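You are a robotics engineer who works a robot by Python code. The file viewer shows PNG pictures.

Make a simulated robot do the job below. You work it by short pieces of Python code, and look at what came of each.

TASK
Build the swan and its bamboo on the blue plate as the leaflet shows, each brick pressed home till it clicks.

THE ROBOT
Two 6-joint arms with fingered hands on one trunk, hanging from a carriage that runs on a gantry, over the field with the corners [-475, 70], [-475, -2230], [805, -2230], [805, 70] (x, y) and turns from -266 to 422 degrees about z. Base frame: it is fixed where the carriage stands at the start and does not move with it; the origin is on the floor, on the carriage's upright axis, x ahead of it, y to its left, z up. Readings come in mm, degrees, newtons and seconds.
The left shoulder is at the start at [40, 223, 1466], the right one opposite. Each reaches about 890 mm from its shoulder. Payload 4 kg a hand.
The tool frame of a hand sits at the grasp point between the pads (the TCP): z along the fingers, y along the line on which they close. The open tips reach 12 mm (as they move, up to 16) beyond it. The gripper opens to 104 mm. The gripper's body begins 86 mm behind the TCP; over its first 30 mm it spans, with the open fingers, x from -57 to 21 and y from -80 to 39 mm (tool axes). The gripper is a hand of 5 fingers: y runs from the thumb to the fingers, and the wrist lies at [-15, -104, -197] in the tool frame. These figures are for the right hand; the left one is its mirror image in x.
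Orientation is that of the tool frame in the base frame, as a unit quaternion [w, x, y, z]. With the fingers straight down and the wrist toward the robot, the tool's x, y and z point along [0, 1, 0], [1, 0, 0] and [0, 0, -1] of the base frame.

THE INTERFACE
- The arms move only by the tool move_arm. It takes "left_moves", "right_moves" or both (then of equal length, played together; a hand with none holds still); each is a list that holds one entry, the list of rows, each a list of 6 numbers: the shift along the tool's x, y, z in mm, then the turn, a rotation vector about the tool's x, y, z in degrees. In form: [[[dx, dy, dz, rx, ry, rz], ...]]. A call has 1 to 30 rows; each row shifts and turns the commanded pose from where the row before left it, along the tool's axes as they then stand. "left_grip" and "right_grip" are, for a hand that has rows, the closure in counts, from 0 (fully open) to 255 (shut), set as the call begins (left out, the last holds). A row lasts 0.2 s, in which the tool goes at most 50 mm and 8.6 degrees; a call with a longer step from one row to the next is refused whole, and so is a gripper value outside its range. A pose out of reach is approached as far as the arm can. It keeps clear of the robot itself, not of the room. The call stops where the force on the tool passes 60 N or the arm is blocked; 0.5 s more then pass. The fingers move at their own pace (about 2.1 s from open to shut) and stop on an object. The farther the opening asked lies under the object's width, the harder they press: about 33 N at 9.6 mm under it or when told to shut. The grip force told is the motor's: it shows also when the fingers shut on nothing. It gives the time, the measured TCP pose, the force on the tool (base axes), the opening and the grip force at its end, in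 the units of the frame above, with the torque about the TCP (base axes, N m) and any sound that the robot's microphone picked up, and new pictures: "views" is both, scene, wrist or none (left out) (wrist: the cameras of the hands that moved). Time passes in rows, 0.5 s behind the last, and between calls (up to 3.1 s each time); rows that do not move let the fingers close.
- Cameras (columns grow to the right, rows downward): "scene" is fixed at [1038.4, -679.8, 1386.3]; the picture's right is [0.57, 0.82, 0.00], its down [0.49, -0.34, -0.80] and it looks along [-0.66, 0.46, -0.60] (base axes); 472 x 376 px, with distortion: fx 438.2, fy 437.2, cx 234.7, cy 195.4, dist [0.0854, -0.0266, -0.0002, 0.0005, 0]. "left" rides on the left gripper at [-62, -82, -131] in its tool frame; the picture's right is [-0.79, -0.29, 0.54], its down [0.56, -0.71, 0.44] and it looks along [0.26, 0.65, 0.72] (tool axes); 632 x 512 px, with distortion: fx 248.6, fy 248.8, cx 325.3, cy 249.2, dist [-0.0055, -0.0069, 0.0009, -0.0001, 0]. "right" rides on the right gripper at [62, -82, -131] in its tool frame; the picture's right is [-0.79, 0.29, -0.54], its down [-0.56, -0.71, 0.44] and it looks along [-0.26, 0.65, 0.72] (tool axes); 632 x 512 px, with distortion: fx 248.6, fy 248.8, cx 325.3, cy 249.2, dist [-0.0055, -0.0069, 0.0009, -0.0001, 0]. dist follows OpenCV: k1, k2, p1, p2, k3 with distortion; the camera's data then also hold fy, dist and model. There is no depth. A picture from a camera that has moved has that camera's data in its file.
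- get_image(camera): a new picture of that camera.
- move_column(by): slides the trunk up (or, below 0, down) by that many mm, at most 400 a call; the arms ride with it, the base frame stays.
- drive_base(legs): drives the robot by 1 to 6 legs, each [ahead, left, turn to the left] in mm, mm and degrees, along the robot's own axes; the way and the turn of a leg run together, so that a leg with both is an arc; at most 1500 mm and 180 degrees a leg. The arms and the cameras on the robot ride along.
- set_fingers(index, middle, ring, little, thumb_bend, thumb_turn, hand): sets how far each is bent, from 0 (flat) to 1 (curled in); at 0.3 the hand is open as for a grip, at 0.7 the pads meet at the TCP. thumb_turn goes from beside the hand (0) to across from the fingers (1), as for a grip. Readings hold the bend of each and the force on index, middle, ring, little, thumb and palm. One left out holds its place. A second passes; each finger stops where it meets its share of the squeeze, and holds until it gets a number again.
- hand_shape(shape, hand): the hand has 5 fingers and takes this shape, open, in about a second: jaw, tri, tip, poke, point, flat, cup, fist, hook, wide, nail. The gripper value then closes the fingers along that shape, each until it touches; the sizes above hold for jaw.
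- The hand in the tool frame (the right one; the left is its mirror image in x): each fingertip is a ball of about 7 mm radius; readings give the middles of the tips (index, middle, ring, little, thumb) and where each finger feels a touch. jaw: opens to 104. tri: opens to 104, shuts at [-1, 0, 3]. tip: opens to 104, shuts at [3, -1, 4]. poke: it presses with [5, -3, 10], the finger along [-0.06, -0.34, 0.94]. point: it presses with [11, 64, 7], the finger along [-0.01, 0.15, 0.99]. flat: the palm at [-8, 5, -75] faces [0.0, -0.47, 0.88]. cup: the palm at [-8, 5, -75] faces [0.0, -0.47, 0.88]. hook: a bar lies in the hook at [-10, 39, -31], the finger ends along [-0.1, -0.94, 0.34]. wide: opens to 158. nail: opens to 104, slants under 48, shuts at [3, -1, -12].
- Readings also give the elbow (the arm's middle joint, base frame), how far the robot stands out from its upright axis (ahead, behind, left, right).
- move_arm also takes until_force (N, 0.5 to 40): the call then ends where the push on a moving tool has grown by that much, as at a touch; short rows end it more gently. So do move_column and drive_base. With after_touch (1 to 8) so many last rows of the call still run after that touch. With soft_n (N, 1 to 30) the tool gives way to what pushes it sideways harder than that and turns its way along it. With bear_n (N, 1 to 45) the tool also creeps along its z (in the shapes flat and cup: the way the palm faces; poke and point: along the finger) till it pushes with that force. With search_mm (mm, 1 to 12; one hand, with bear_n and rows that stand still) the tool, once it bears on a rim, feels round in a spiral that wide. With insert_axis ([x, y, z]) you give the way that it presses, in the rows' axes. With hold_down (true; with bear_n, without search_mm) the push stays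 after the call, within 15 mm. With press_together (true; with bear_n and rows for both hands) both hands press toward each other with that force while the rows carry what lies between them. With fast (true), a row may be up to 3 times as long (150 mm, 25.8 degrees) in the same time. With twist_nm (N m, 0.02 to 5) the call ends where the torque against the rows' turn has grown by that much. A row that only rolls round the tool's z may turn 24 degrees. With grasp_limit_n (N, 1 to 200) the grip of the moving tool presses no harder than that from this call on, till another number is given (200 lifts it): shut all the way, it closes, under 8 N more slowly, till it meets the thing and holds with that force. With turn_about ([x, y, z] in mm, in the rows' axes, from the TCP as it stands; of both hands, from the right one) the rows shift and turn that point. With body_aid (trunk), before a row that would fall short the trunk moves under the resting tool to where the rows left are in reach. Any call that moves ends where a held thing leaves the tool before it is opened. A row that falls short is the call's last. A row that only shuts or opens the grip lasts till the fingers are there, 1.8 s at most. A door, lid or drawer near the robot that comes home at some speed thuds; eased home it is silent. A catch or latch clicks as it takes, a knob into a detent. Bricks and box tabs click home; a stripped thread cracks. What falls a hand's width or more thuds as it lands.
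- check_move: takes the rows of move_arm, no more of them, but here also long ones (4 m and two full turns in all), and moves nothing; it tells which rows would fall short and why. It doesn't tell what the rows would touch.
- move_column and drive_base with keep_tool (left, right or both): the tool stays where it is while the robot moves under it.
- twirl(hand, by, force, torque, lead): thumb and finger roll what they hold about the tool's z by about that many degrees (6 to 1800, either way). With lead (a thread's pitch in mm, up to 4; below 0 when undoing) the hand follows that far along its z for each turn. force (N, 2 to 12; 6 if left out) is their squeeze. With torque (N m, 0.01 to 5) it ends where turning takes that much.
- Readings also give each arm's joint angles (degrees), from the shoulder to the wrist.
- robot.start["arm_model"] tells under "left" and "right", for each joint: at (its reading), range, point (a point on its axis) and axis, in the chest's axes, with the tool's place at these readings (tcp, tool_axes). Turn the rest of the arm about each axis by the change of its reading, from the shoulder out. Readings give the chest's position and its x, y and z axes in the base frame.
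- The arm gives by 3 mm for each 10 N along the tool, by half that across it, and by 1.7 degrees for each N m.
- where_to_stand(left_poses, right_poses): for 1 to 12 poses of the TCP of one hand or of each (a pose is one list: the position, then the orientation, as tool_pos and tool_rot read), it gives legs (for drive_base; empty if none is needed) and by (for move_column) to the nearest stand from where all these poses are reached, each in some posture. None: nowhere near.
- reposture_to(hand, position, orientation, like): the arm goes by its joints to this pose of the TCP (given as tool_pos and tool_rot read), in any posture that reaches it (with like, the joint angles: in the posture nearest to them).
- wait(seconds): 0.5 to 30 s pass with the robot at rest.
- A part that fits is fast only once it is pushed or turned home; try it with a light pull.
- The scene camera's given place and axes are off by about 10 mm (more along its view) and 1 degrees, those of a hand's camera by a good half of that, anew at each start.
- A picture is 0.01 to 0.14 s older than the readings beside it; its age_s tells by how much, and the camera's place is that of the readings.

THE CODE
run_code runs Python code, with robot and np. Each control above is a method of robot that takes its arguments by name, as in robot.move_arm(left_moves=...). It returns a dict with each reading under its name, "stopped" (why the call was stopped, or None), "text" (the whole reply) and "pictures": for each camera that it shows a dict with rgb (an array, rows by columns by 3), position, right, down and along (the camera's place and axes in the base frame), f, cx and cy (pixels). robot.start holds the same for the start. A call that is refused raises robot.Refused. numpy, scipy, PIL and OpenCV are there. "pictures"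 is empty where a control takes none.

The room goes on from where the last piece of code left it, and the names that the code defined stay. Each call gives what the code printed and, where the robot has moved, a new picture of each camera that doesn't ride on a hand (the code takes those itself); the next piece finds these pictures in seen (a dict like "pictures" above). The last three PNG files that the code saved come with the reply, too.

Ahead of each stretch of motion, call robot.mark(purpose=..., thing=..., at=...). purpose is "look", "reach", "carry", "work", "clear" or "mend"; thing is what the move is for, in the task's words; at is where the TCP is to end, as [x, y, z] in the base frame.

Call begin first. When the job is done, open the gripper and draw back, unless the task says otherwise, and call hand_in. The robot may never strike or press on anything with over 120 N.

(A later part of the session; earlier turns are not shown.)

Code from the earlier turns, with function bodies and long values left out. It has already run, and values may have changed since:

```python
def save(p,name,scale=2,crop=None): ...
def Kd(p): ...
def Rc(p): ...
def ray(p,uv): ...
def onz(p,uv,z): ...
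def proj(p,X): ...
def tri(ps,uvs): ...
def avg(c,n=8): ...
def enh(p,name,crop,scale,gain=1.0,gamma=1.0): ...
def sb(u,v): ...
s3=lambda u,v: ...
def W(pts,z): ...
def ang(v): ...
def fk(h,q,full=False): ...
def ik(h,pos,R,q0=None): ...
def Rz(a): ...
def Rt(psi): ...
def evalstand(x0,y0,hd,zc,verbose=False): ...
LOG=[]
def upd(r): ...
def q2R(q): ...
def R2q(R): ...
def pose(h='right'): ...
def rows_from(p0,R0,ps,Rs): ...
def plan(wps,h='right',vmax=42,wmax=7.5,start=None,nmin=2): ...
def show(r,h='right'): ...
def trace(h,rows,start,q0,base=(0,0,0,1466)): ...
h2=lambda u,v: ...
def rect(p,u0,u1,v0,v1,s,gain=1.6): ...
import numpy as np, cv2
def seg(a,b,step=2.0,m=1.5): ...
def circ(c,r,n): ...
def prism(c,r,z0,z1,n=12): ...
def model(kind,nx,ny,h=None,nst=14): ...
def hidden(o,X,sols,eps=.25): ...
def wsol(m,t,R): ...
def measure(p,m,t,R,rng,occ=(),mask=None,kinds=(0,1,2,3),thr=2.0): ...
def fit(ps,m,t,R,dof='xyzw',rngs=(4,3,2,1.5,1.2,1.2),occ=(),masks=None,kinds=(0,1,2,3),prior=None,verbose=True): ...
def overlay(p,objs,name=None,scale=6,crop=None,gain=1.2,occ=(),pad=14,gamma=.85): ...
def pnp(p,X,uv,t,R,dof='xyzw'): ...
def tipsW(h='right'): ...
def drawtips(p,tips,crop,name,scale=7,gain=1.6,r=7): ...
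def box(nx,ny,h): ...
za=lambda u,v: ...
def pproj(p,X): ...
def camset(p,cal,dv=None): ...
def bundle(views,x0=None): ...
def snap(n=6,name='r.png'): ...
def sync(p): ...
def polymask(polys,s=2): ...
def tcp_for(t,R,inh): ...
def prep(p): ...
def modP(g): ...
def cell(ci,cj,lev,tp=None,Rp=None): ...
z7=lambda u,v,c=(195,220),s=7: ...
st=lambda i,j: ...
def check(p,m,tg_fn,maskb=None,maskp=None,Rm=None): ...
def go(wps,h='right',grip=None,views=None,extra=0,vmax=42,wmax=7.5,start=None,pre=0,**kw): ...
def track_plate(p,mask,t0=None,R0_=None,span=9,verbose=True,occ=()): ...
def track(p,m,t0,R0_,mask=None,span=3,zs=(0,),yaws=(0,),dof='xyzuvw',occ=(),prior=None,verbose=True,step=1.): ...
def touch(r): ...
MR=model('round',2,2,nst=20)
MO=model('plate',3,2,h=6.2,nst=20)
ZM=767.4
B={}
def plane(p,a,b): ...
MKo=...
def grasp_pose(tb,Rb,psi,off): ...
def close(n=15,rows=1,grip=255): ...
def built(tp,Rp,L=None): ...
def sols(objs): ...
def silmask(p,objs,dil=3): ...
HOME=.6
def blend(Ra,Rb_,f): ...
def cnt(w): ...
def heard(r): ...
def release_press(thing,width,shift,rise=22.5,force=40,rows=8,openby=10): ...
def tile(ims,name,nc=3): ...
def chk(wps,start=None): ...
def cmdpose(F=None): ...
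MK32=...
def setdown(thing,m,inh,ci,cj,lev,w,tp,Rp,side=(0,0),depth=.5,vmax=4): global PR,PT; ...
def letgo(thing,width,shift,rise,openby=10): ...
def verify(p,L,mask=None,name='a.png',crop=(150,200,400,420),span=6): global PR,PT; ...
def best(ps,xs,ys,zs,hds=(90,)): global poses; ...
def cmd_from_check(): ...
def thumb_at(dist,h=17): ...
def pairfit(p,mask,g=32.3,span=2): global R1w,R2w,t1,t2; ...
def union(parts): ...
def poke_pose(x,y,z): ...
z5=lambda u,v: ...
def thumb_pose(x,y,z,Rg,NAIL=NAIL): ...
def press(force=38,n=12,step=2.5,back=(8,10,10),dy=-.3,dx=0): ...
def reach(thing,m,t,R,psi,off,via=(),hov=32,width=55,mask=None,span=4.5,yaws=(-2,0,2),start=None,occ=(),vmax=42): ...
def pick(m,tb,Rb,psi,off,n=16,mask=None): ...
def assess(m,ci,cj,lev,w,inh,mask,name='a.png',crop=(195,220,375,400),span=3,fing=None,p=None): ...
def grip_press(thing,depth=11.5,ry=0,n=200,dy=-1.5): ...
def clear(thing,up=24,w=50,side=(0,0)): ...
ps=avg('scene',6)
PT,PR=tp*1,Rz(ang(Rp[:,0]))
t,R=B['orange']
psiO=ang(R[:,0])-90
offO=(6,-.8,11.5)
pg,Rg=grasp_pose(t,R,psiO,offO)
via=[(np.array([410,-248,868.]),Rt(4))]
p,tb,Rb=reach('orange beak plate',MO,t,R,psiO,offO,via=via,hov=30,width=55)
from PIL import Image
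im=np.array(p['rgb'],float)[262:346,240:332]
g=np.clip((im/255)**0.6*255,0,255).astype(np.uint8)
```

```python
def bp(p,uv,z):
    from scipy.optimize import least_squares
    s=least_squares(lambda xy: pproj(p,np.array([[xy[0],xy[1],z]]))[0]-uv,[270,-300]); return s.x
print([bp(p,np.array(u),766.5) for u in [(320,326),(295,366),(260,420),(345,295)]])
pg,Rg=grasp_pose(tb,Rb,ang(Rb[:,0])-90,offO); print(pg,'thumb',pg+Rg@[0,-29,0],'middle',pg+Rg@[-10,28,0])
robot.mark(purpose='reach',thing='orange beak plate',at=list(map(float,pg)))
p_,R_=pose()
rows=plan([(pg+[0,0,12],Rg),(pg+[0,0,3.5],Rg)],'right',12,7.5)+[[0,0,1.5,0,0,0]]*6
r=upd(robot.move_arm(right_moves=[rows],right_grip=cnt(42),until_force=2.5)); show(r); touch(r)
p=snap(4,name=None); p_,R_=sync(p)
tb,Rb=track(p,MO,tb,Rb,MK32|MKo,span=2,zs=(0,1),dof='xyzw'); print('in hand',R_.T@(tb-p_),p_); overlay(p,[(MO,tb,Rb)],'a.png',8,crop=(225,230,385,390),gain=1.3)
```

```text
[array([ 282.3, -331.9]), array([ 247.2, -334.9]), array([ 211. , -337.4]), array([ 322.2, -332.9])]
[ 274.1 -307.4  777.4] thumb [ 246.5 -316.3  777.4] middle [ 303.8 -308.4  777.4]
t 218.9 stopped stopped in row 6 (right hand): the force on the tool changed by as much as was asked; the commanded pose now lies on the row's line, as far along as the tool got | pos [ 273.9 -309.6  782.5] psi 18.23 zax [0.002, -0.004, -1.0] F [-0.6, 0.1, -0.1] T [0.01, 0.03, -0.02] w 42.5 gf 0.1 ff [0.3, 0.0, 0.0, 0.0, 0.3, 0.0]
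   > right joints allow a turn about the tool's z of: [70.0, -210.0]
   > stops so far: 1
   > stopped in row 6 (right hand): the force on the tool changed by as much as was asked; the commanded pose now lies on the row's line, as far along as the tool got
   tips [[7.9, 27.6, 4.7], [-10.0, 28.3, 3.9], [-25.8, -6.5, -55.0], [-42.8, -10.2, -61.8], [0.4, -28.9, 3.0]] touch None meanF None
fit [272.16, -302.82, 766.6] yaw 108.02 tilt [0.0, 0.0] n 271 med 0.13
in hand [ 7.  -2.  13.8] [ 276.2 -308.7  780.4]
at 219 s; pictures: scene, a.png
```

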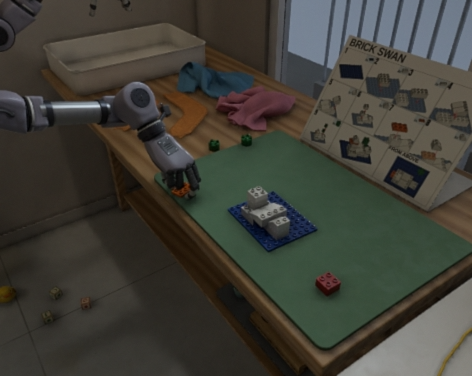

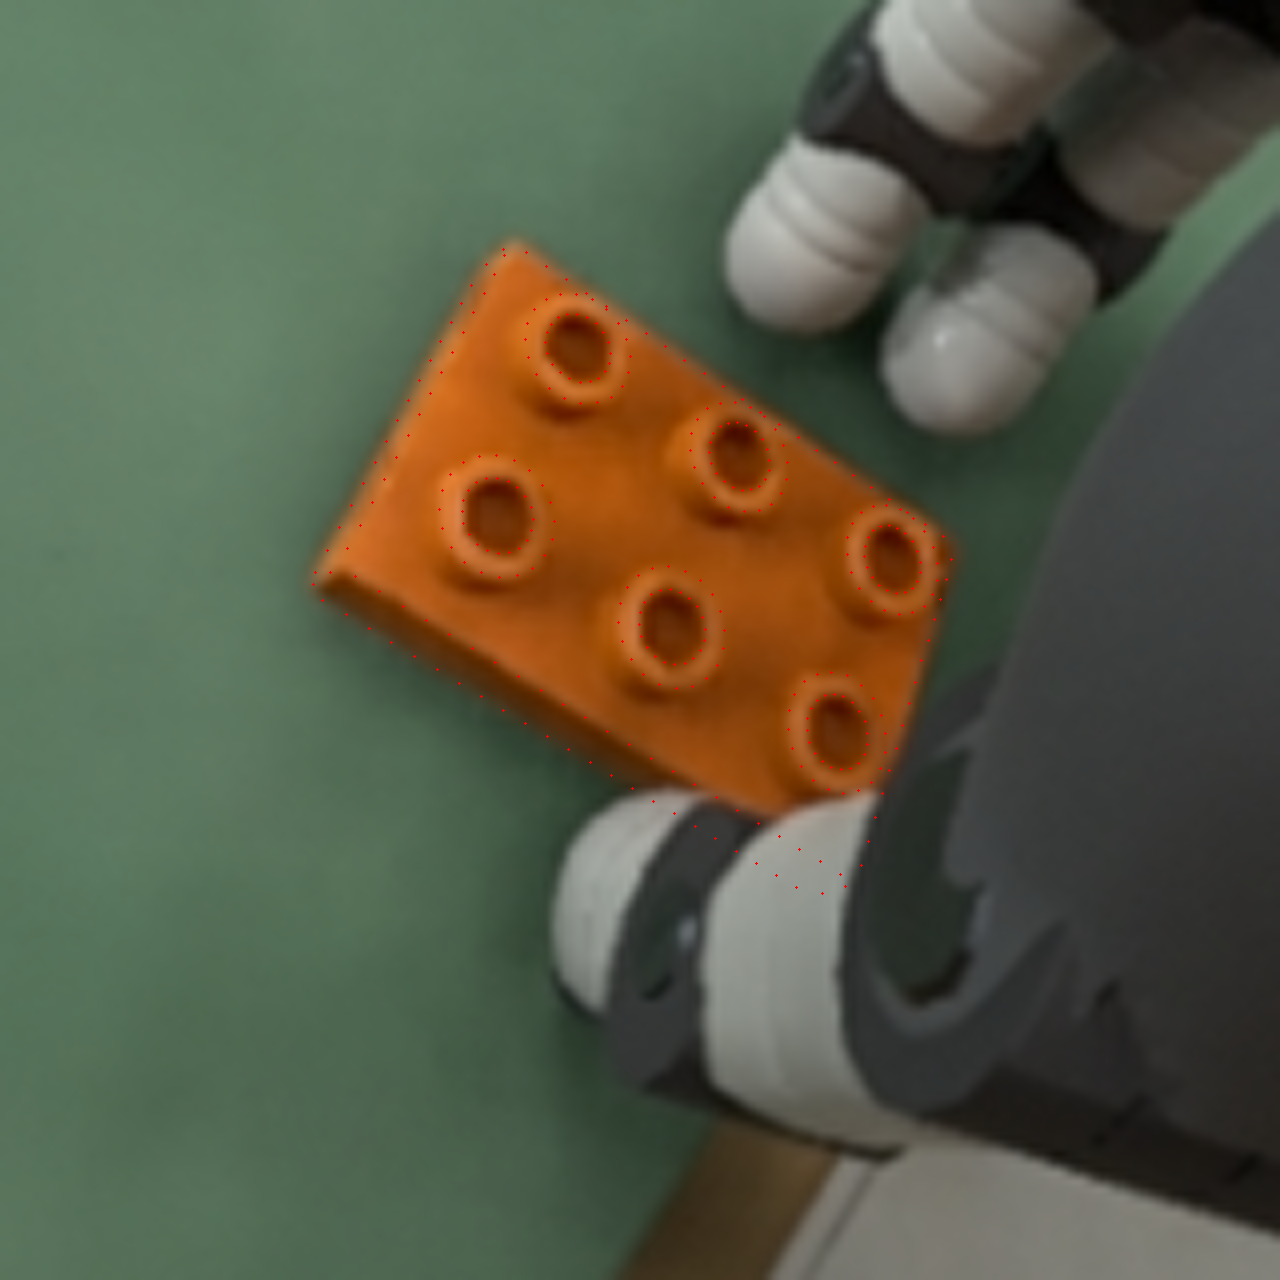

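```python
r=upd(robot.move_arm(right_moves=[[[0,-1,1.5,0,0,0]]+[[0]*6]*3],right_grip=255,grasp_limit_n=9)); show(r); touch(r)
p=snap(4,name=None); p_,R_=sync(p)
tb,Rb=track(p,MO,tb,Rb,MK32,span=2,zs=(0,1),prior=[0,0,0,.3,.3,0]); inh=(R_.T@(tb-p_),R_.T@Rb); print('in hand',inh[0],p_); overlay(p,[(MO,tb,Rb)],'a.png',8,crop=(225,230,385,390),gain=1.3)
```

```text
t 220.1 stopped None | pos [ 272.3 -308.1  782.8] psi 17.98 zax [-0.004, -0.005, -1.0] F [-1.0, -0.2, 7.0] T [-0.08, 0.14, 0.0] w 19.8 gf 4.9 ff [1.5, 1.8, 0.1, 0.0, 6.3, 0.0]
   > right joints allow a turn about the tool's z of: [80.0, -210.0]
   > stops so far: 1
   tips [[6.7, 16.8, 4.1], [-9.3, 16.0, 4.8], [-25.8, -6.5, -55.0], [-42.8, -10.2, -61.8], [-1.1, -26.5, 4.0]] touch [[6.8, 10.3, 7.1], [-10.0, 9.9, 7.5], None, None, [2.3, -28.0, 11.5]] meanF [-1.78, -0.31, 5.07]
fit [268.91, -301.45, 767.73] yaw 105.17 tilt [-0.5, 0.4] n 269 med 0.12
in hand [ 6.9 -2.9 15. ] [ 273.8 -307.   782.7]
at 220 s; pictures: scene, a.png
```

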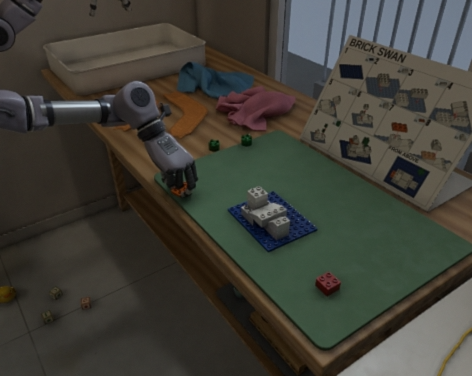

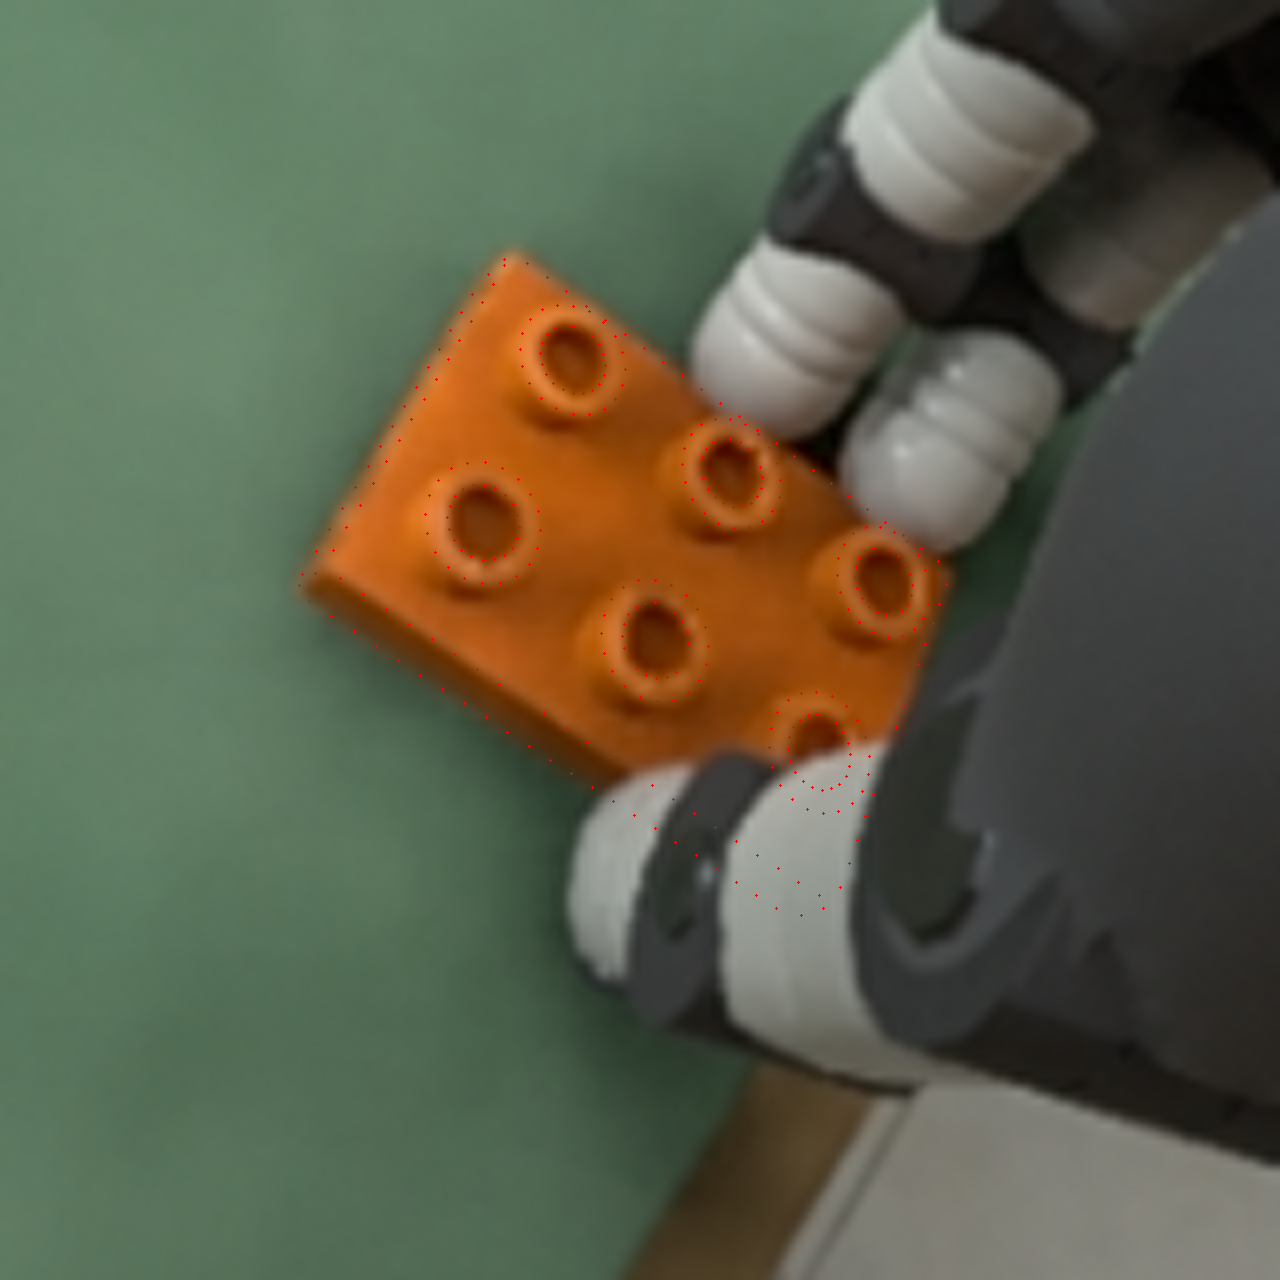

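```python
ph,Rh=tcp_for(cell(2,2.5,57.6+HOME),PR@Rz(180),inh); print(ph,ang(Rh[:,1]))
robot.mark(purpose='carry',thing='orange beak plate',at=list(map(float,ph)))
r=upd(robot.move_arm(right_moves=[[[0,0,-1.,0,0,0],[0,0,-.8,0,0,0],[0]*6,[0]*6,[0,0,-2,0,0,0],[0,0,-4,0,0,0],[0,0,-5,0,0,0]]])); show(r); touch(r)
p=snap(4,name=None); p_,R_=sync(p)
tb,Rb=track(p,MO,p_+R_@inh[0],R_@inh[1],MK32,span=3,zs=(-9,-6,-4,-2,0,2),prior=[0,0,0,.05,.05,0]); print('in hand',R_.T@(tb-p_),p_); overlay(p,[(MO,tb,Rb)],'a.png',8,crop=(225,230,385,390),gain=1.3)
```

```text
[ 446.6 -209.8  846.7] 89.64454083561488
t 222.0 stopped None | pos [ 274.3 -309.2  793. ] psi 17.98 zax [0.002, -0.004, -1.0] F [-0.6, 0.4, -0.3] T [-0.04, -0.01, -0.02] w 17.0 gf 9.3 ff [0.0, 0.1, 0.0, 0.0, 0.2, 0.1]
   > right joints allow a turn about the tool's z of: [70.0, -210.0]
   > stops so far: 1
   tips [[7.4, 13.2, 3.9], [-10.5, 13.7, 4.0], [-27.5, -5.1, -62.7], [-42.8, -8.2, -69.5], [-1.2, -18.3, 3.0]] touch None meanF None
fit [269.39, -302.31, 772.96] yaw 106.66 tilt [-1.3, 1.3] n 262 med 0.13
in hand [ 6.6 -2.5 18.6] [ 273.7 -307.7  791.6]
at 222 s; pictures: scene, a.png
```

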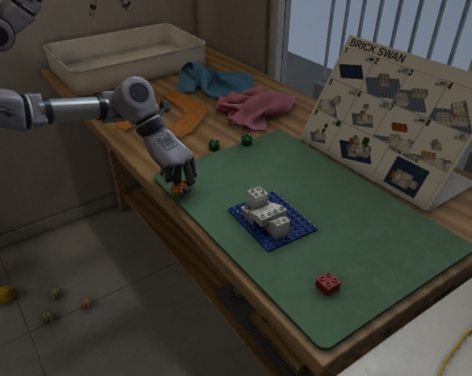

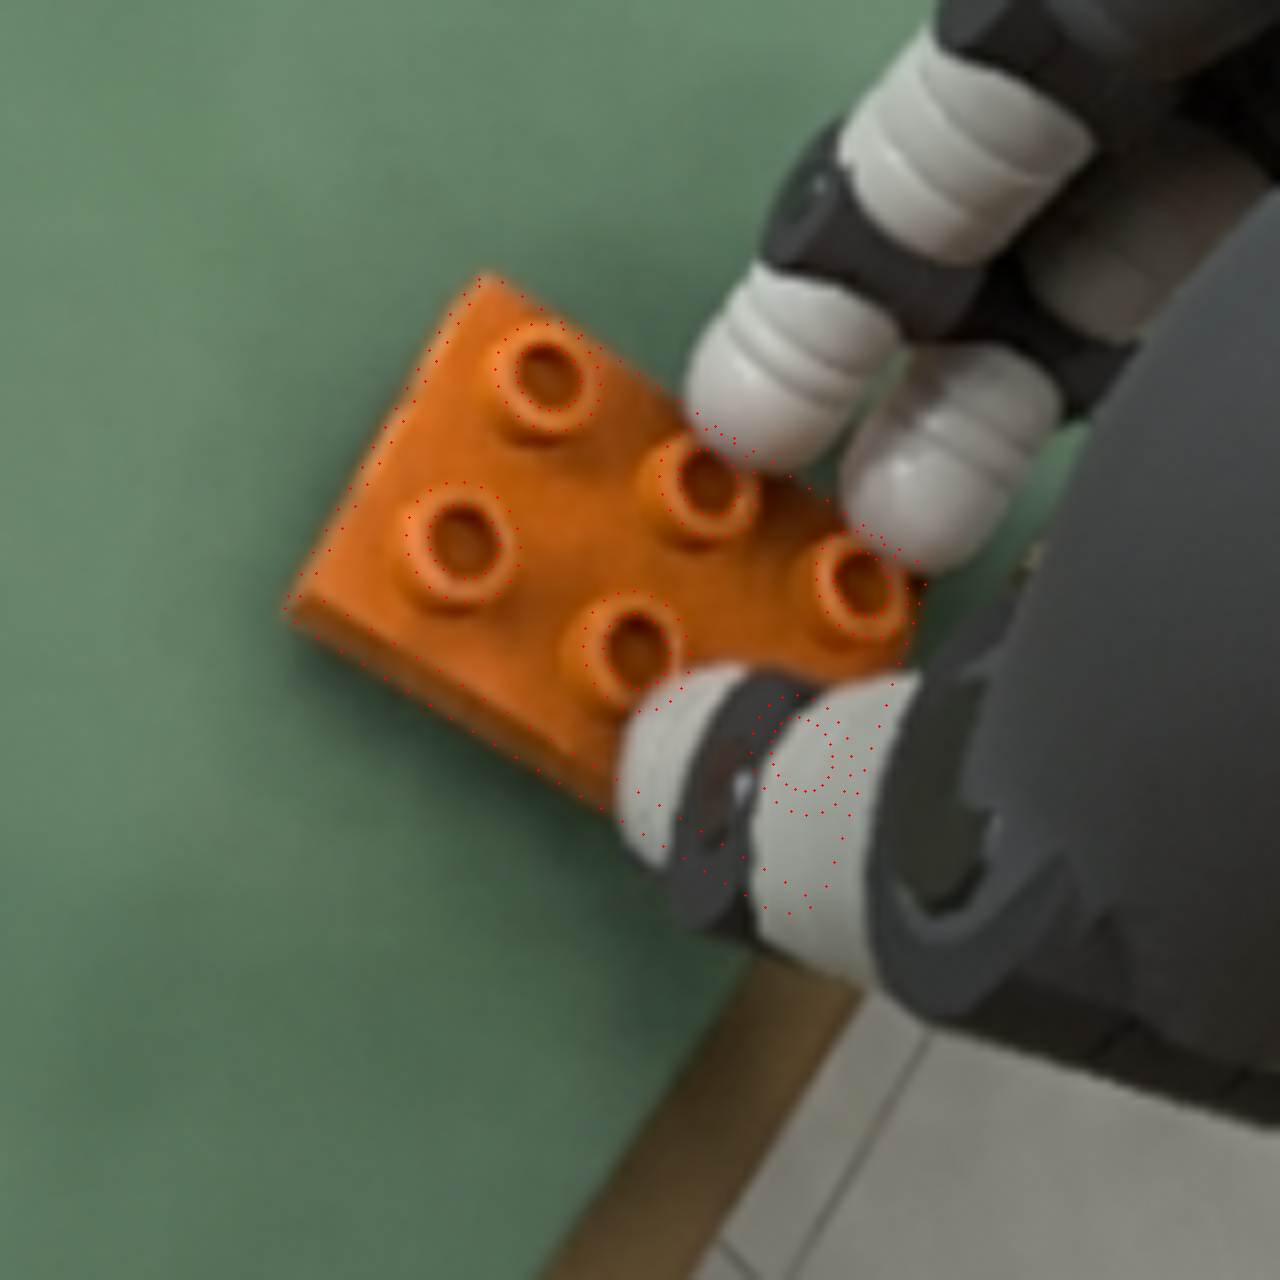

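```python
p=snap(4,name=None); p_,R_=sync(p)
tb,Rb=track(p,MO,tb,Rb,MK32,span=3,zs=(-6,-4,-2,0,2),prior=[0,0,0,.05,.05,0]); print('in hand',R_.T@(tb-p_),p_); overlay(p,[(MO,tb,Rb)],'a.png',8,crop=(225,230,385,390),gain=1.3)
g=robot.get_image('right'); print({k:v for k,v in g.items() if k not in ('pictures',)})
ps=avg('scene',8); enh(ps,'s.png',(150,155,220,215),14,1.3)
```

```text
fit [269.37, -302.31, 772.98] yaw 106.65 tilt [-1.3, 1.4] n 259 med 0.13
in hand [ 6.6 -2.5 18.6] [ 273.7 -307.7  791.6]
Traceback (most recent call last):
  File "code86", line 4, in <module>
    g=robot.get_image('right'); print({k:v for k,v in g.items() if k not in ('pictures',)})
TypeError: Robot.__getattr__.<locals>.call() takes 0 positional arguments but 1 was given
at 222 s; pictures: a.png
```

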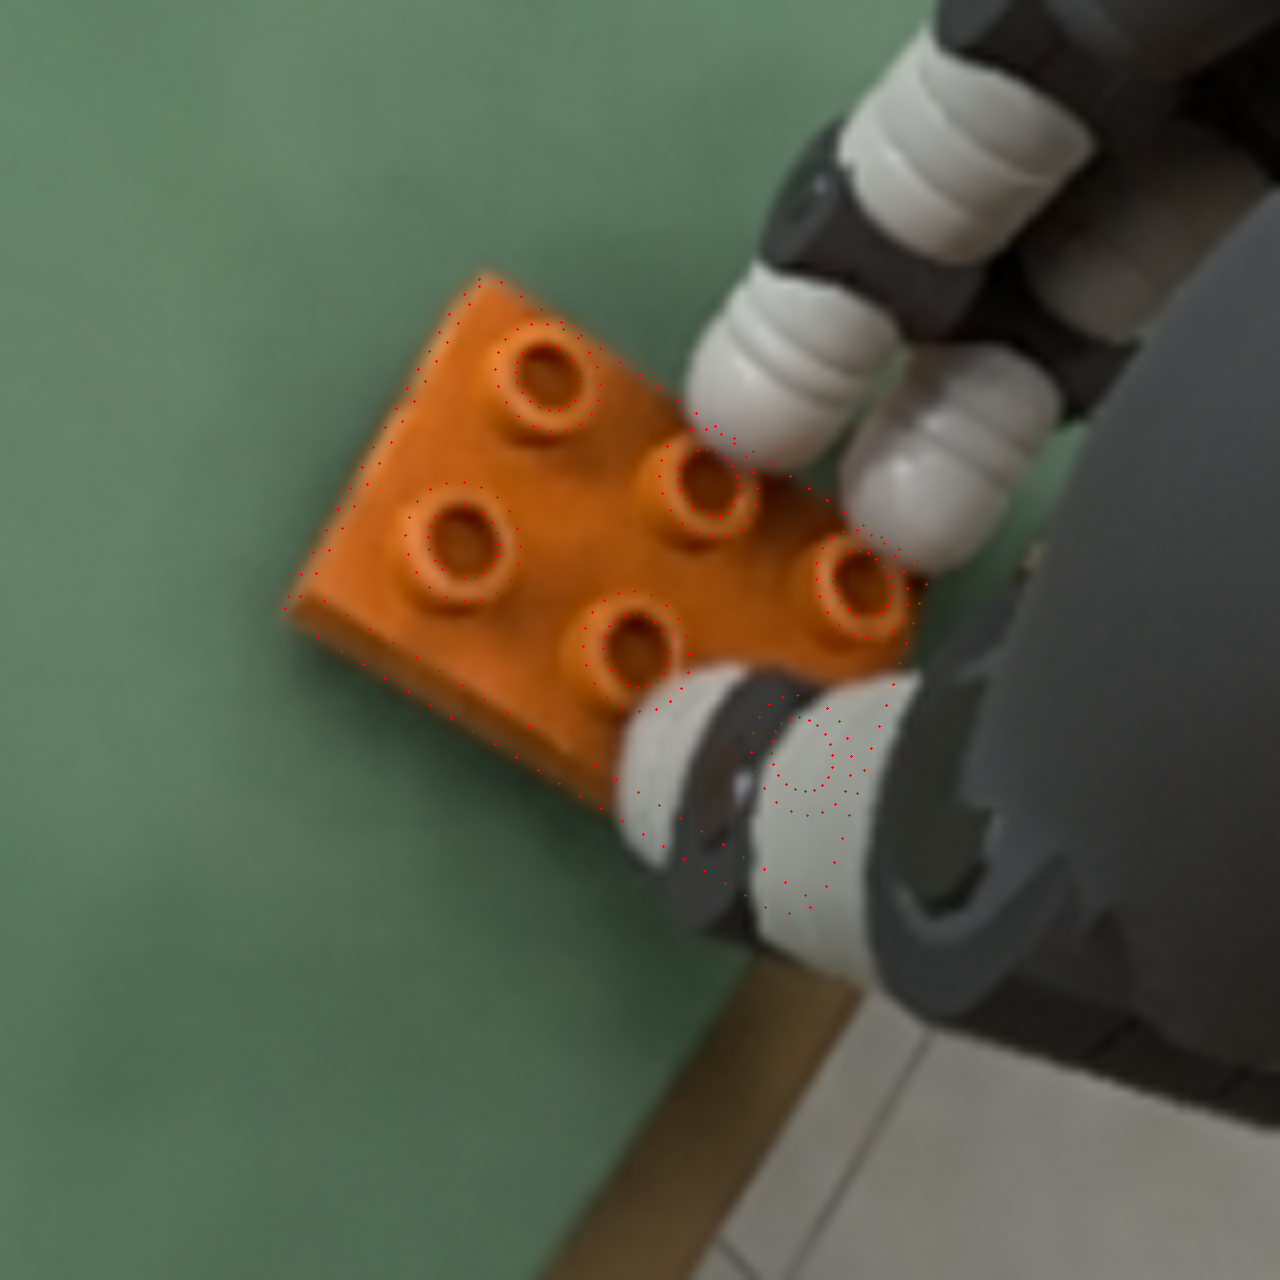

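```python
p_,R_=pose()
robot.mark(purpose='mend',thing='orange beak plate',at=list(map(float,p_+[0,0,12])))
r=upd(robot.move_arm(right_moves=[[[0,0,2.5,0,0,0],[0,0,2.5,0,0,0]]])); show(r); touch(r)
r=upd(robot.move_arm(right_moves=[[[0]*6,[0,0,-2,0,0,0],[0,0,-7,0,0,0],[0,0,-7,0,0,0]]],right_grip=cnt(44))); show(r); touch(r)
r=upd(robot.hand_shape(shape='nail',hand='right')); show(r); touch(r)
r=upd(robot.move_arm(right_moves=[[[0]*6]],right_grip=cnt(43))); show(r); touch(r)
p=snap(6,name='r.png'); p_,R_=sync(p)
tb,Rb=track(p,MO,np.r_[tb[:2],767],Rz(ang(Rb[:,0])),MKo,span=4,zs=(-1,0,1),yaws=(-3,0,3),dof='xyzw'); print('in hand',R_.T@(tb-p_),p_); overlay(p,[(MO,tb,Rb)],'a.png',6,crop=(215,200,415,400),gain=1.3)
```

```text
t 222.6 stopped stopped in row 1 (right hand): the held thing left the tool; the commanded pose is now the measured one | pos [ 274.1 -309.   793.2] psi 17.82 zax [0.002, -0.004, -1.0] F [-0.6, 0.4, 0.3] T [-0.01, 0.04, 0.0] w 8.9 gf 8.3 ff [0.0, 0.1, 0.0, 0.1, 0.1, 0.1]
   > right joints allow a turn about the tool's z of: [70.0, -210.0]
   > stops so far: 1
   > stopped in row 1 (right hand): the held thing left the tool; the commanded pose is now the measured one
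   tips [[5.7, 6.1, 1.4], [-9.6, 4.5, 2.9], [-27.5, -5.1, -64.5], [-43.0, -6.5, -69.8], [1.2, -5.4, 0.2]] touch None meanF None
t 224.9 stopped None | pos [ 272.2 -309.7  809.1] psi 17.82 zax [0.002, -0.004, -1.0] F [-0.1, -0.9, 0.0] T [-0.01, -0.01, -0.02] w 42.9 gf 0.1 ff [0.0, 0.1, 0.0, 0.1, 0.0, 0.1]
   > right joints allow a turn about the tool's z of: [60.0, -210.0]
   > stops so far: 1
   tips [[8.1, 29.2, 4.1], [-9.8, 28.8, 4.2], [-25.9, -7.4, -54.6], [-41.1, -9.8, -62.7], [-0.1, -30.9, 2.4]] touch None meanF None
t 225.8 stopped None | pos [ 272.2 -309.6  809. ] psi 17.82 zax [0.002, -0.004, -1.0] F [0.1, 0.1, 0.0] T [0.0, -0.02, 0.0] w 95.0 gf 0.0 ff [0.0, 0.0, 0.0, 0.1, 0.0, 0.1]
   > stops so far: 1
   tips [[11.2, 56.7, 4.1], [-10.2, -2.9, -46.2], [-25.9, -7.4, -54.6], [-41.1, -9.8, -62.7], [1.5, -58.6, 2.1]] touch None meanF None
t 227.8 stopped None | pos [ 272.2 -309.6  808.9] psi 17.82 zax [0.002, -0.004, -1.0] F [-0.4, 0.3, 0.1] T [0.0, -0.02, -0.01] w 42.5 gf 0.2 ff [0.1, 0.0, 0.1, 0.0, 0.1, 0.1]
   > right joints allow a turn about the tool's z of: [60.0, -210.0]
   > stops so far: 1
   tips [[7.8, 27.7, -11.3], [-10.5, -3.6, -47.3], [-25.9, -7.2, -54.9], [-42.3, -8.8, -61.7], [0.7, -28.7, -13.6]] touch None meanF [0.12, 0.01, 0.09]
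fit [269.23, -305.33, 766.4] yaw 109.94 tilt [0.0, 0.0] n 286 med 0.13
in hand [ 6.1 -3.2 41. ] [ 274.1 -310.   807.5]
at 228 s; pictures: scene, r.png, a.png
```

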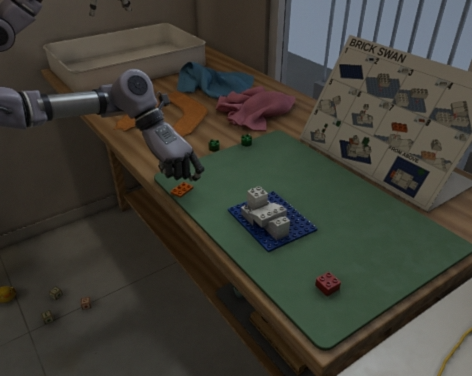

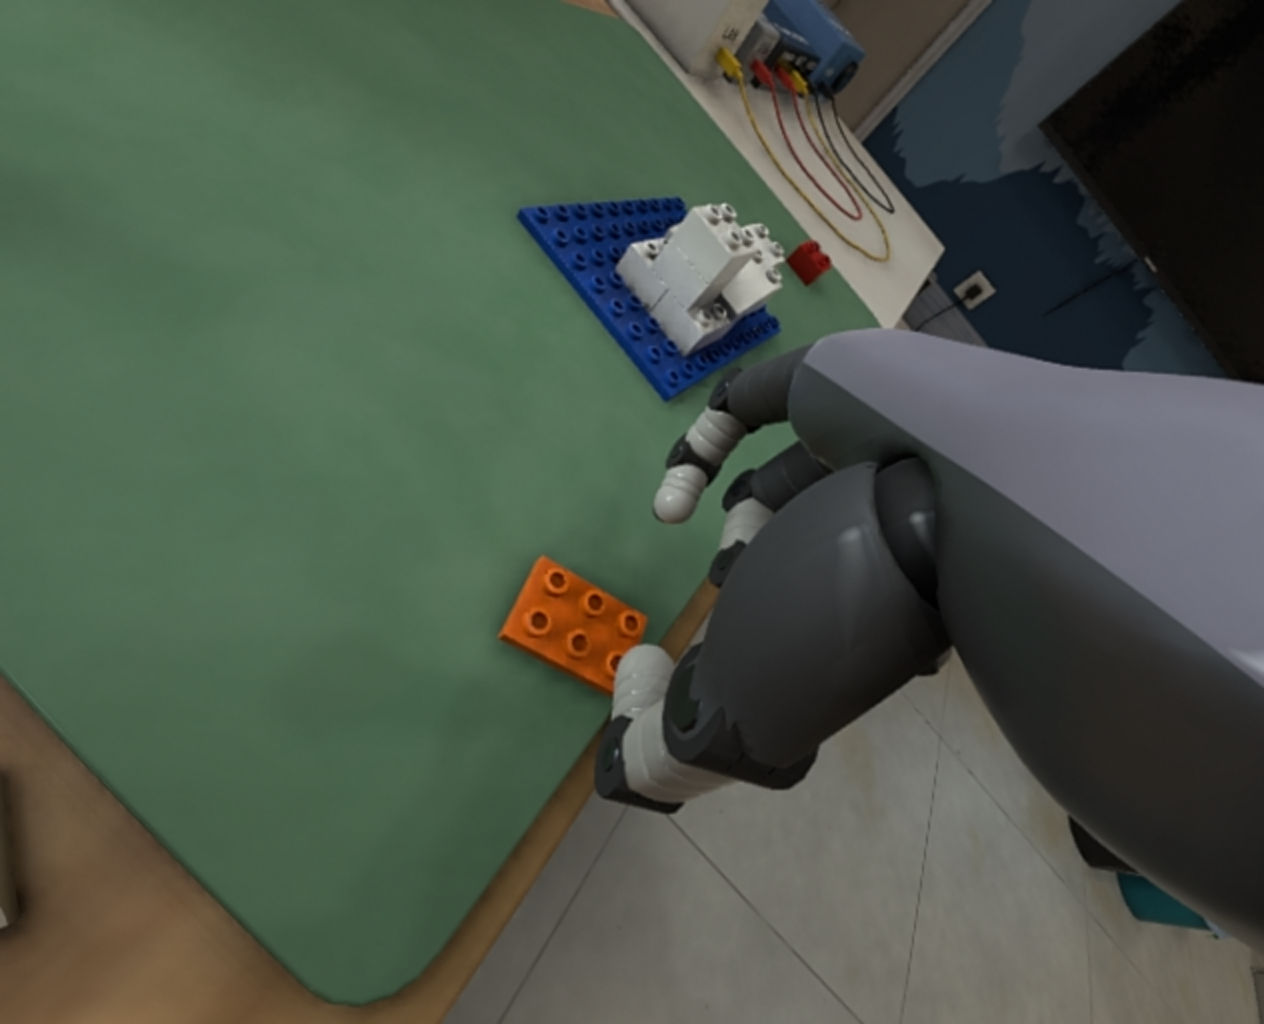

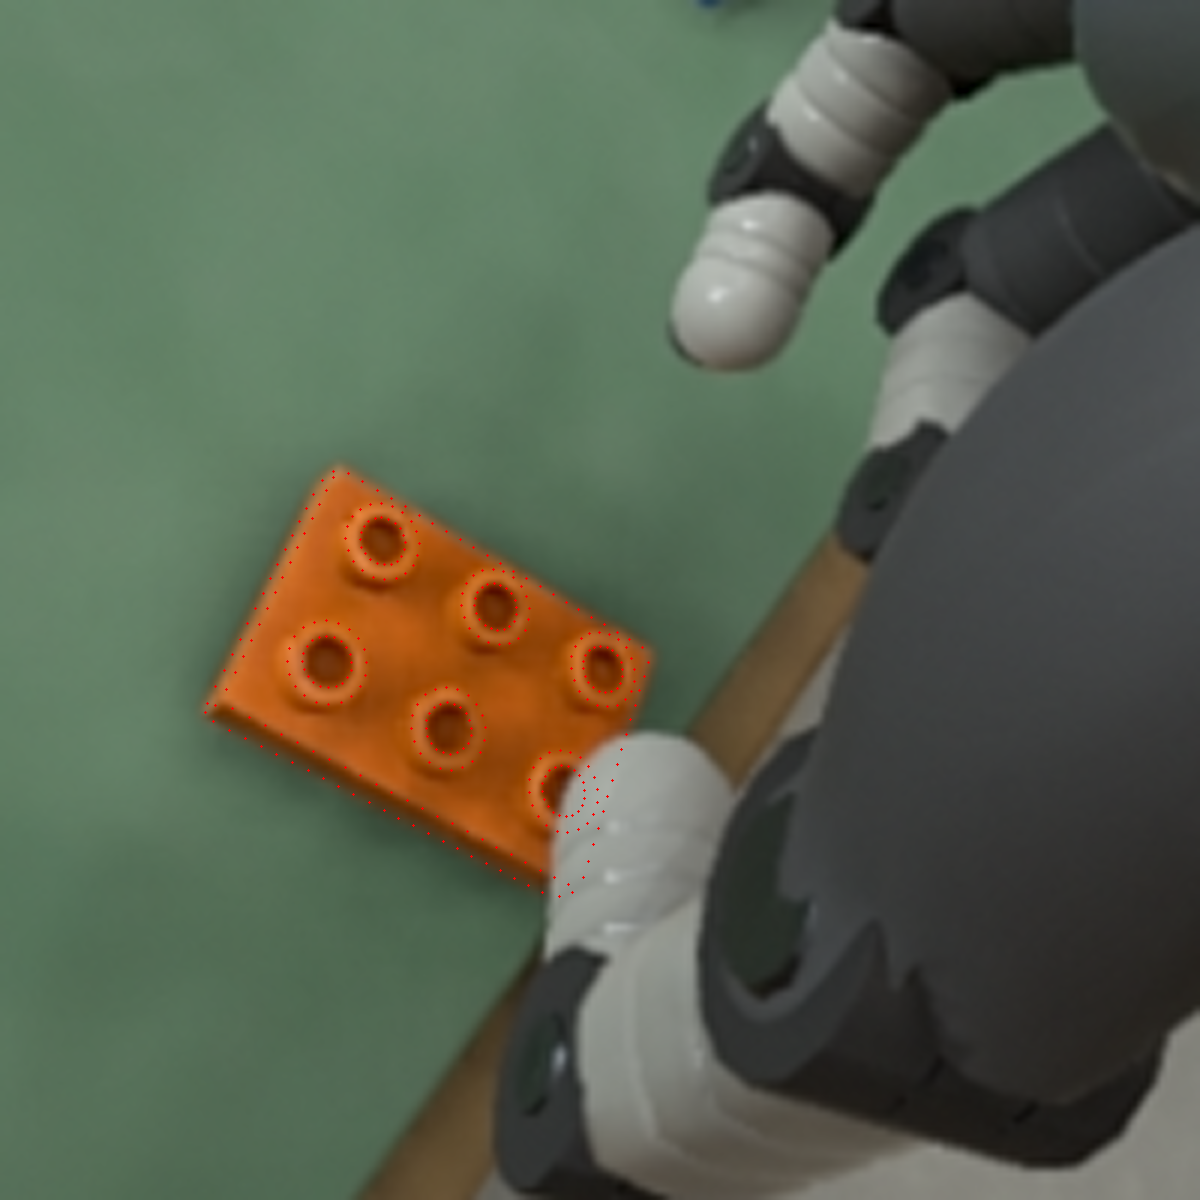

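```python
aO=ang(Rb[:,0]); psiO=aO-90-8.5; Rg=Rt(psiO)
mid=np.array([3.9,-.5,0]); c=tb-Rb[:,0]*2.5
pg=c-Rg@mid+[0,0,-3.5]; pg[2]=767.2-3.5; print(pg)
robot.mark(purpose='reach',thing='orange beak plate',at=list(map(float,pg)))
r=go([(pg+[0,0,22],Rg),(pg+[0,0,9],Rg)],vmax=16)
p=snap(4,name=None); p_,R_=sync(p)
MKn=polymask([[(325,245),(345,215),(420,165),(632,165),(632,330),(460,345),(400,385),(340,412),(295,395),(302,335),(312,319),(335,322),(352,300),(325,262)]]) if False else None
tb,Rb=track(p,MO,tb,Rb,MKo|MK32,span=2,zs=(0,1),dof='xyzw'); print('in hand',R_.T@(tb-p_),p_); overlay(p,[(MO,tb,Rb)],'a.png',6,crop=(215,200,415,400),gain=1.3)
```

```text
[ 271.3 -311.4  763.7]
t 228.8 stopped None | pos [ 268.9 -310.9  773.9] psi 11.61 zax [0.001, -0.006, -1.0] F [0.2, 0.6, -0.5] T [0.01, -0.02, -0.02] w 41.9 gf 0.0 ff [0.1, 0.1, 0.0, 0.0, 0.1, 0.0]
   > right joints allow a turn about the tool's z of: [70.0, -220.0]
   > stops so far: 1
fit [268.84, -305.24, 766.84] yaw 110.01 tilt [0.0, 0.0] n 284 med 0.13
in hand [ 6.5 -0.   6.2] [ 270.2 -311.5  773.1]
at 229 s; pictures: scene, a.png
```

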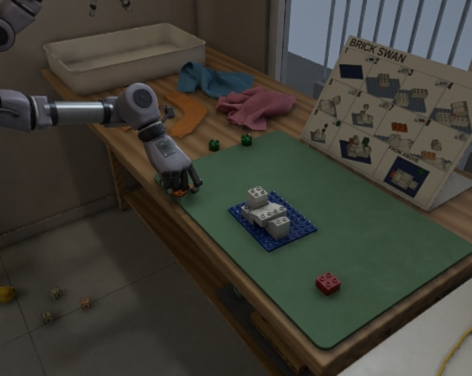

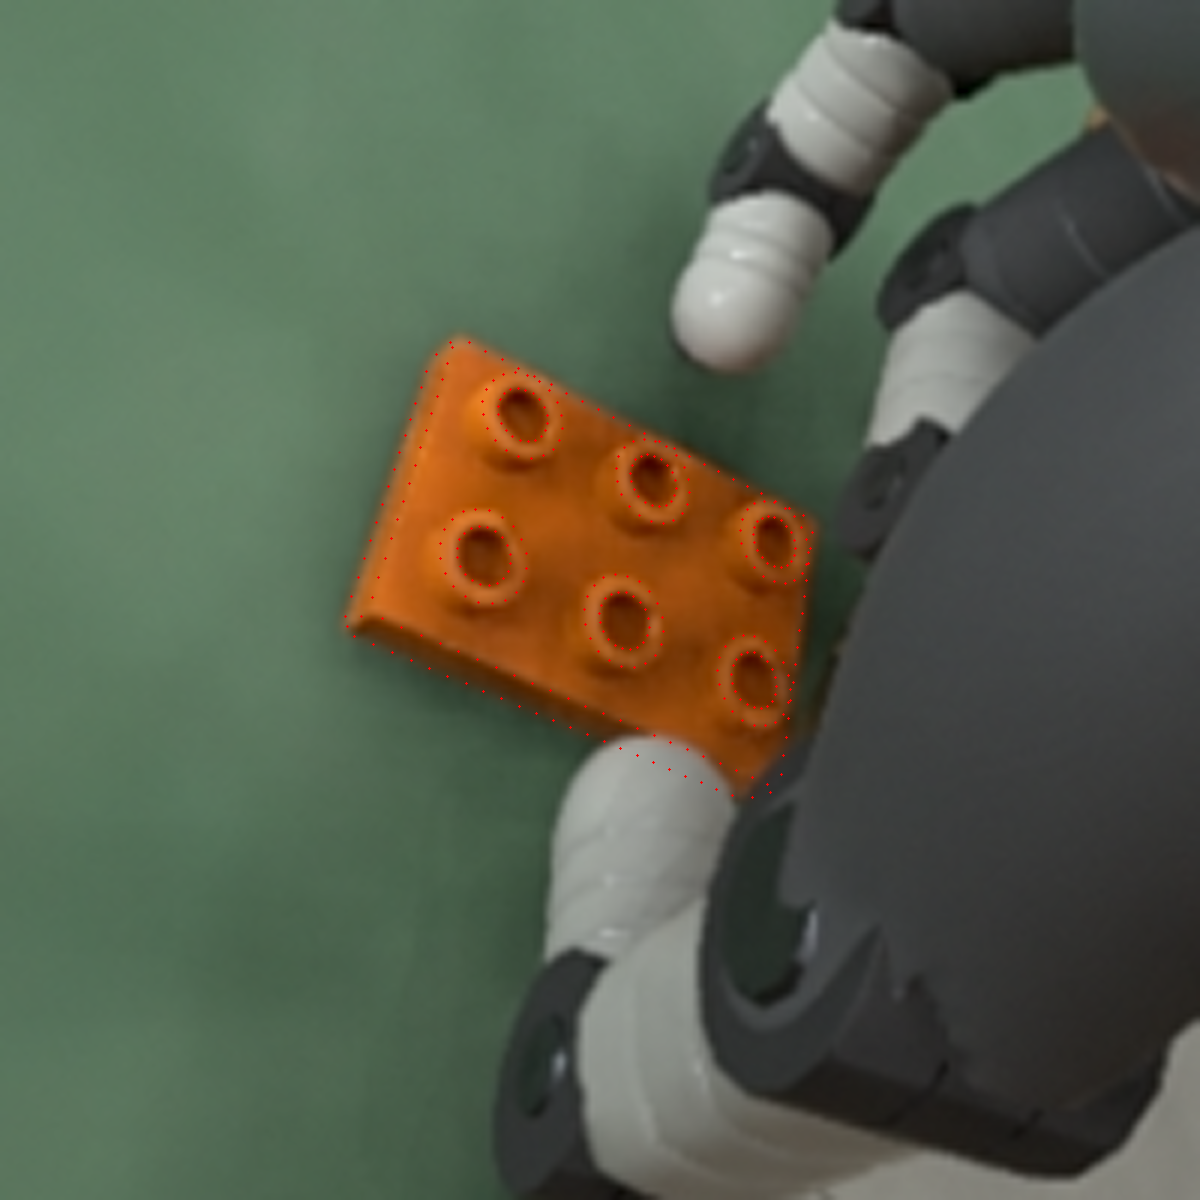

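```python
r=upd(robot.move_arm(right_moves=[[[0,.3,3,0,0,0],[0,.2,3,0,0,0]]+[[0,0,1.5,0,0,0]]*6],until_force=3)); show(r); touch(r)
r=upd(robot.move_arm(right_moves=[[[0]*6]*8],right_grip=255,grasp_limit_n=5,bear_n=3)); show(r); touch(r)
p=snap(4,name=None); p_,R_=sync(p)
MKn=polymask([[(655,548),(660,490),(690,420),(800,330),(1264,330),(1264,700),(920,690),(780,800),(660,830),(585,790),(600,700),(615,640),(650,620),(700,640),(720,560)]])
tb,Rb=track(p,MO,tb,Rb,MKn,span=3,zs=(0,1),yaws=(-4,0,4),prior=[0,0,0,.1,.1,0]); inh=(R_.T@(tb-p_),R_.T@Rb); print('in hand',inh[0],p_); overlay(p,[(MO,tb,Rb)],'a.png',6,crop=(215,200,415,400),gain=1.3)
```

```text
t 230.8 stopped stopped in row 7 (right hand): the force on the tool changed by as much as was asked; the commanded pose now lies on the row's line, as far along as the tool got | pos [ 272.2 -310.6  765.1] psi 11.7 zax [0.003, -0.005, -1.0] F [-0.5, -0.5, 1.2] T [0.0, -0.01, -0.01] w 41.9 gf 0.0 ff [1.2, 0.0, 0.0, 0.1, 0.0, 0.0]
   > right joints allow a turn about the tool's z of: [80.0, -220.0]
   > stops so far: 1
   > stopped in row 7 (right hand): the force on the tool changed by as much as was asked; the commanded pose now lies on the row's line, as far along as the tool got
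   tips [[7.6, 28.7, -11.6], [-10.5, -3.6, -47.3], [-25.9, -7.2, -54.9], [-42.3, -8.8, -61.7], [0.2, -29.8, -12.9]] touch [[12.0, 23.6, -3.8], None, None, None, None] meanF None
t 233.7 stopped None | pos [ 269.4 -311.3  765.4] psi 11.61 zax [0.002, -0.004, -1.0] F [-1.3, -0.3, 2.7] T [0.08, 0.02, 0.0] w 27.4 gf 5.1 ff [5.3, 0.0, 0.1, 0.0, 6.0, 0.0]
   > right joints allow a turn about the tool's z of: [80.0, -220.0]
   > stops so far: 1
   tips [[7.7, 19.0, -11.7], [-9.7, -3.3, -57.3], [-27.5, -4.8, -63.9], [-42.8, -7.5, -69.4], [0.3, -22.6, -14.2]] touch [[6.3, 14.1, -10.2], None, None, None, [1.0, -17.1, -10.7]] meanF [-0.69, -0.49, 3.16]
fit [268.27, -303.98, 766.34] yaw 111.65 tilt [-0.3, 0.1] n 260 med 0.14
in hand [ 6.3 -0.8 -3.3] [ 270.3 -310.   763.1]
at 234 s; pictures: scene, a.png
```

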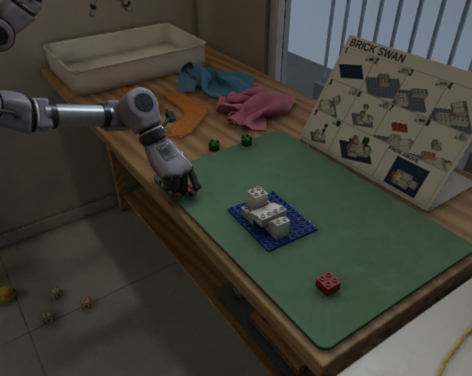

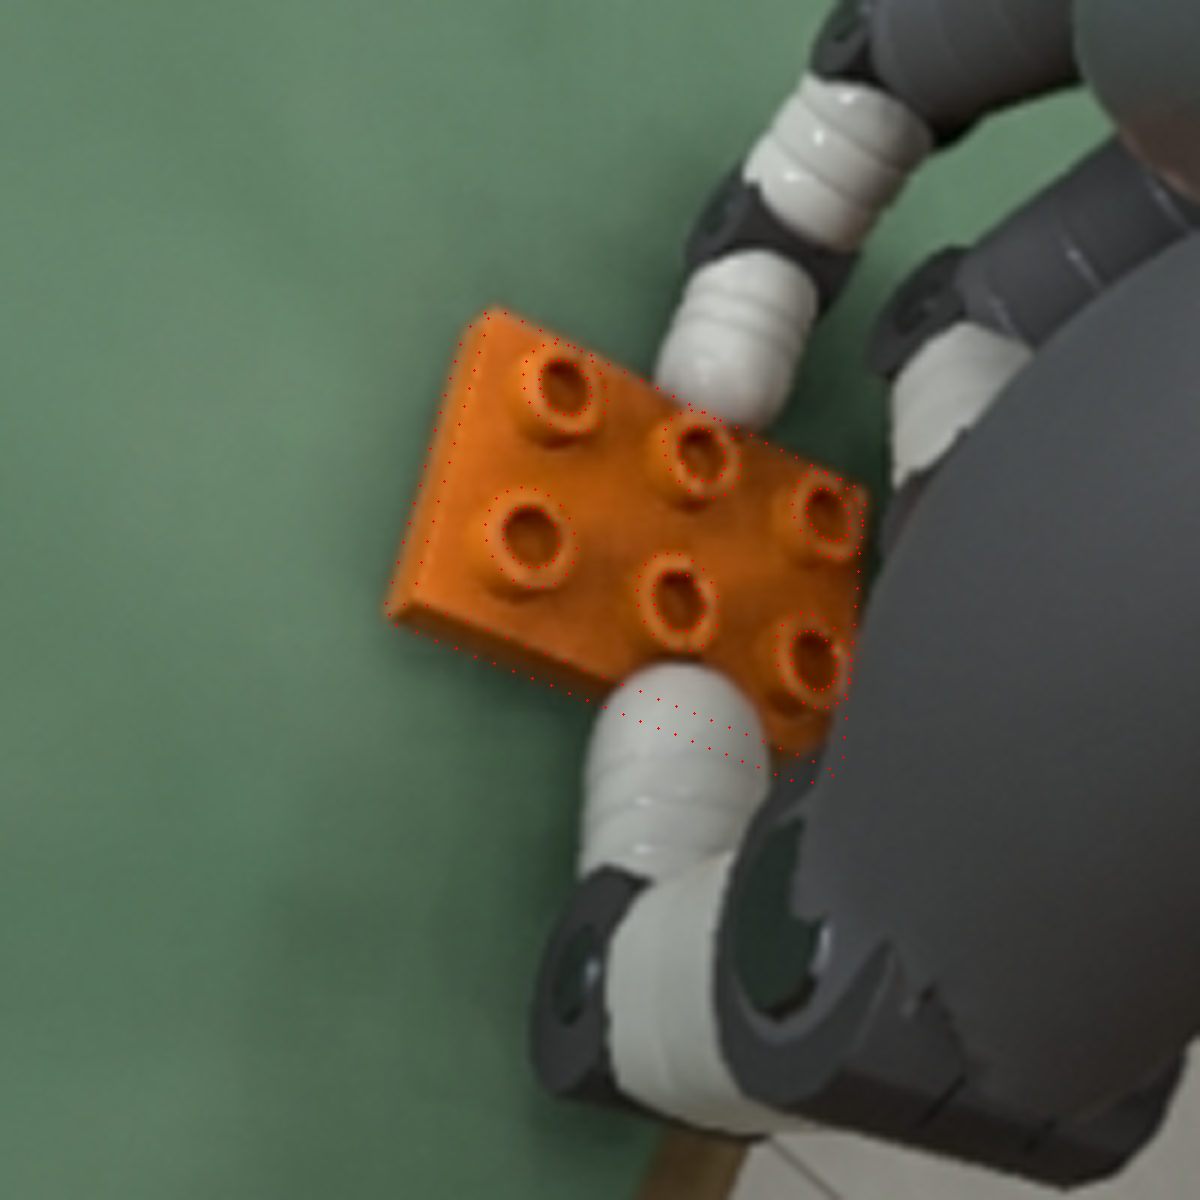

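```python
ph,Rh=tcp_for(cell(2,2.5,57.6+HOME),PR@Rz(180),inh); print(ph,ang(Rh[:,1]))
robot.mark(purpose='carry',thing='orange beak plate',at=list(map(float,ph)))
r=upd(robot.move_arm(right_moves=[[[0,0,-3,0,0,0],[0,0,-8,0,0,0]]])); show(r); touch(r)
p=snap(4,name=None); p_,R_=sync(p)
tb,Rb=track(p,MO,p_+R_@inh[0],R_@inh[1],MKn,span=2,zs=(-9,-6,-4,-2,0,2),prior=[0,0,0,.05,.05,0]); print('in hand',R_.T@(tb-p_),p_); overlay(p,[(MO,tb,Rb)],'a.png',6,crop=(215,200,415,400),gain=1.3)
```

```text
[ 445.9 -213.5  828.6] 76.8516699523409
t 234.4 stopped None | pos [ 270.3 -308.8  774.1] psi 11.61 zax [0.002, -0.004, -1.0] F [0.3, 0.3, 0.2] T [0.0, 0.01, 0.01] w 26.3 gf 5.0 ff [3.6, 0.0, 0.1, 0.1, 3.5, 0.1]
   > right joints allow a turn about the tool's z of: [70.0, -220.0]
   > stops so far: 1
   tips [[8.1, 18.5, -12.2], [-9.7, -3.3, -57.3], [-27.5, -4.8, -63.9], [-42.8, -7.5, -69.4], [0.1, -21.7, -13.7]] touch [[4.9, 13.4, -5.3], None, None, None, [0.7, -16.8, -7.2]] meanF None
fit [267.38, -305.47, 773.72] yaw 111.35 tilt [1.1, 1.2] n 292 med 0.13
in hand [ 6.  -0.8 -0. ] [ 269.4 -311.1  773.7]
at 234 s; pictures: scene, a.png
```

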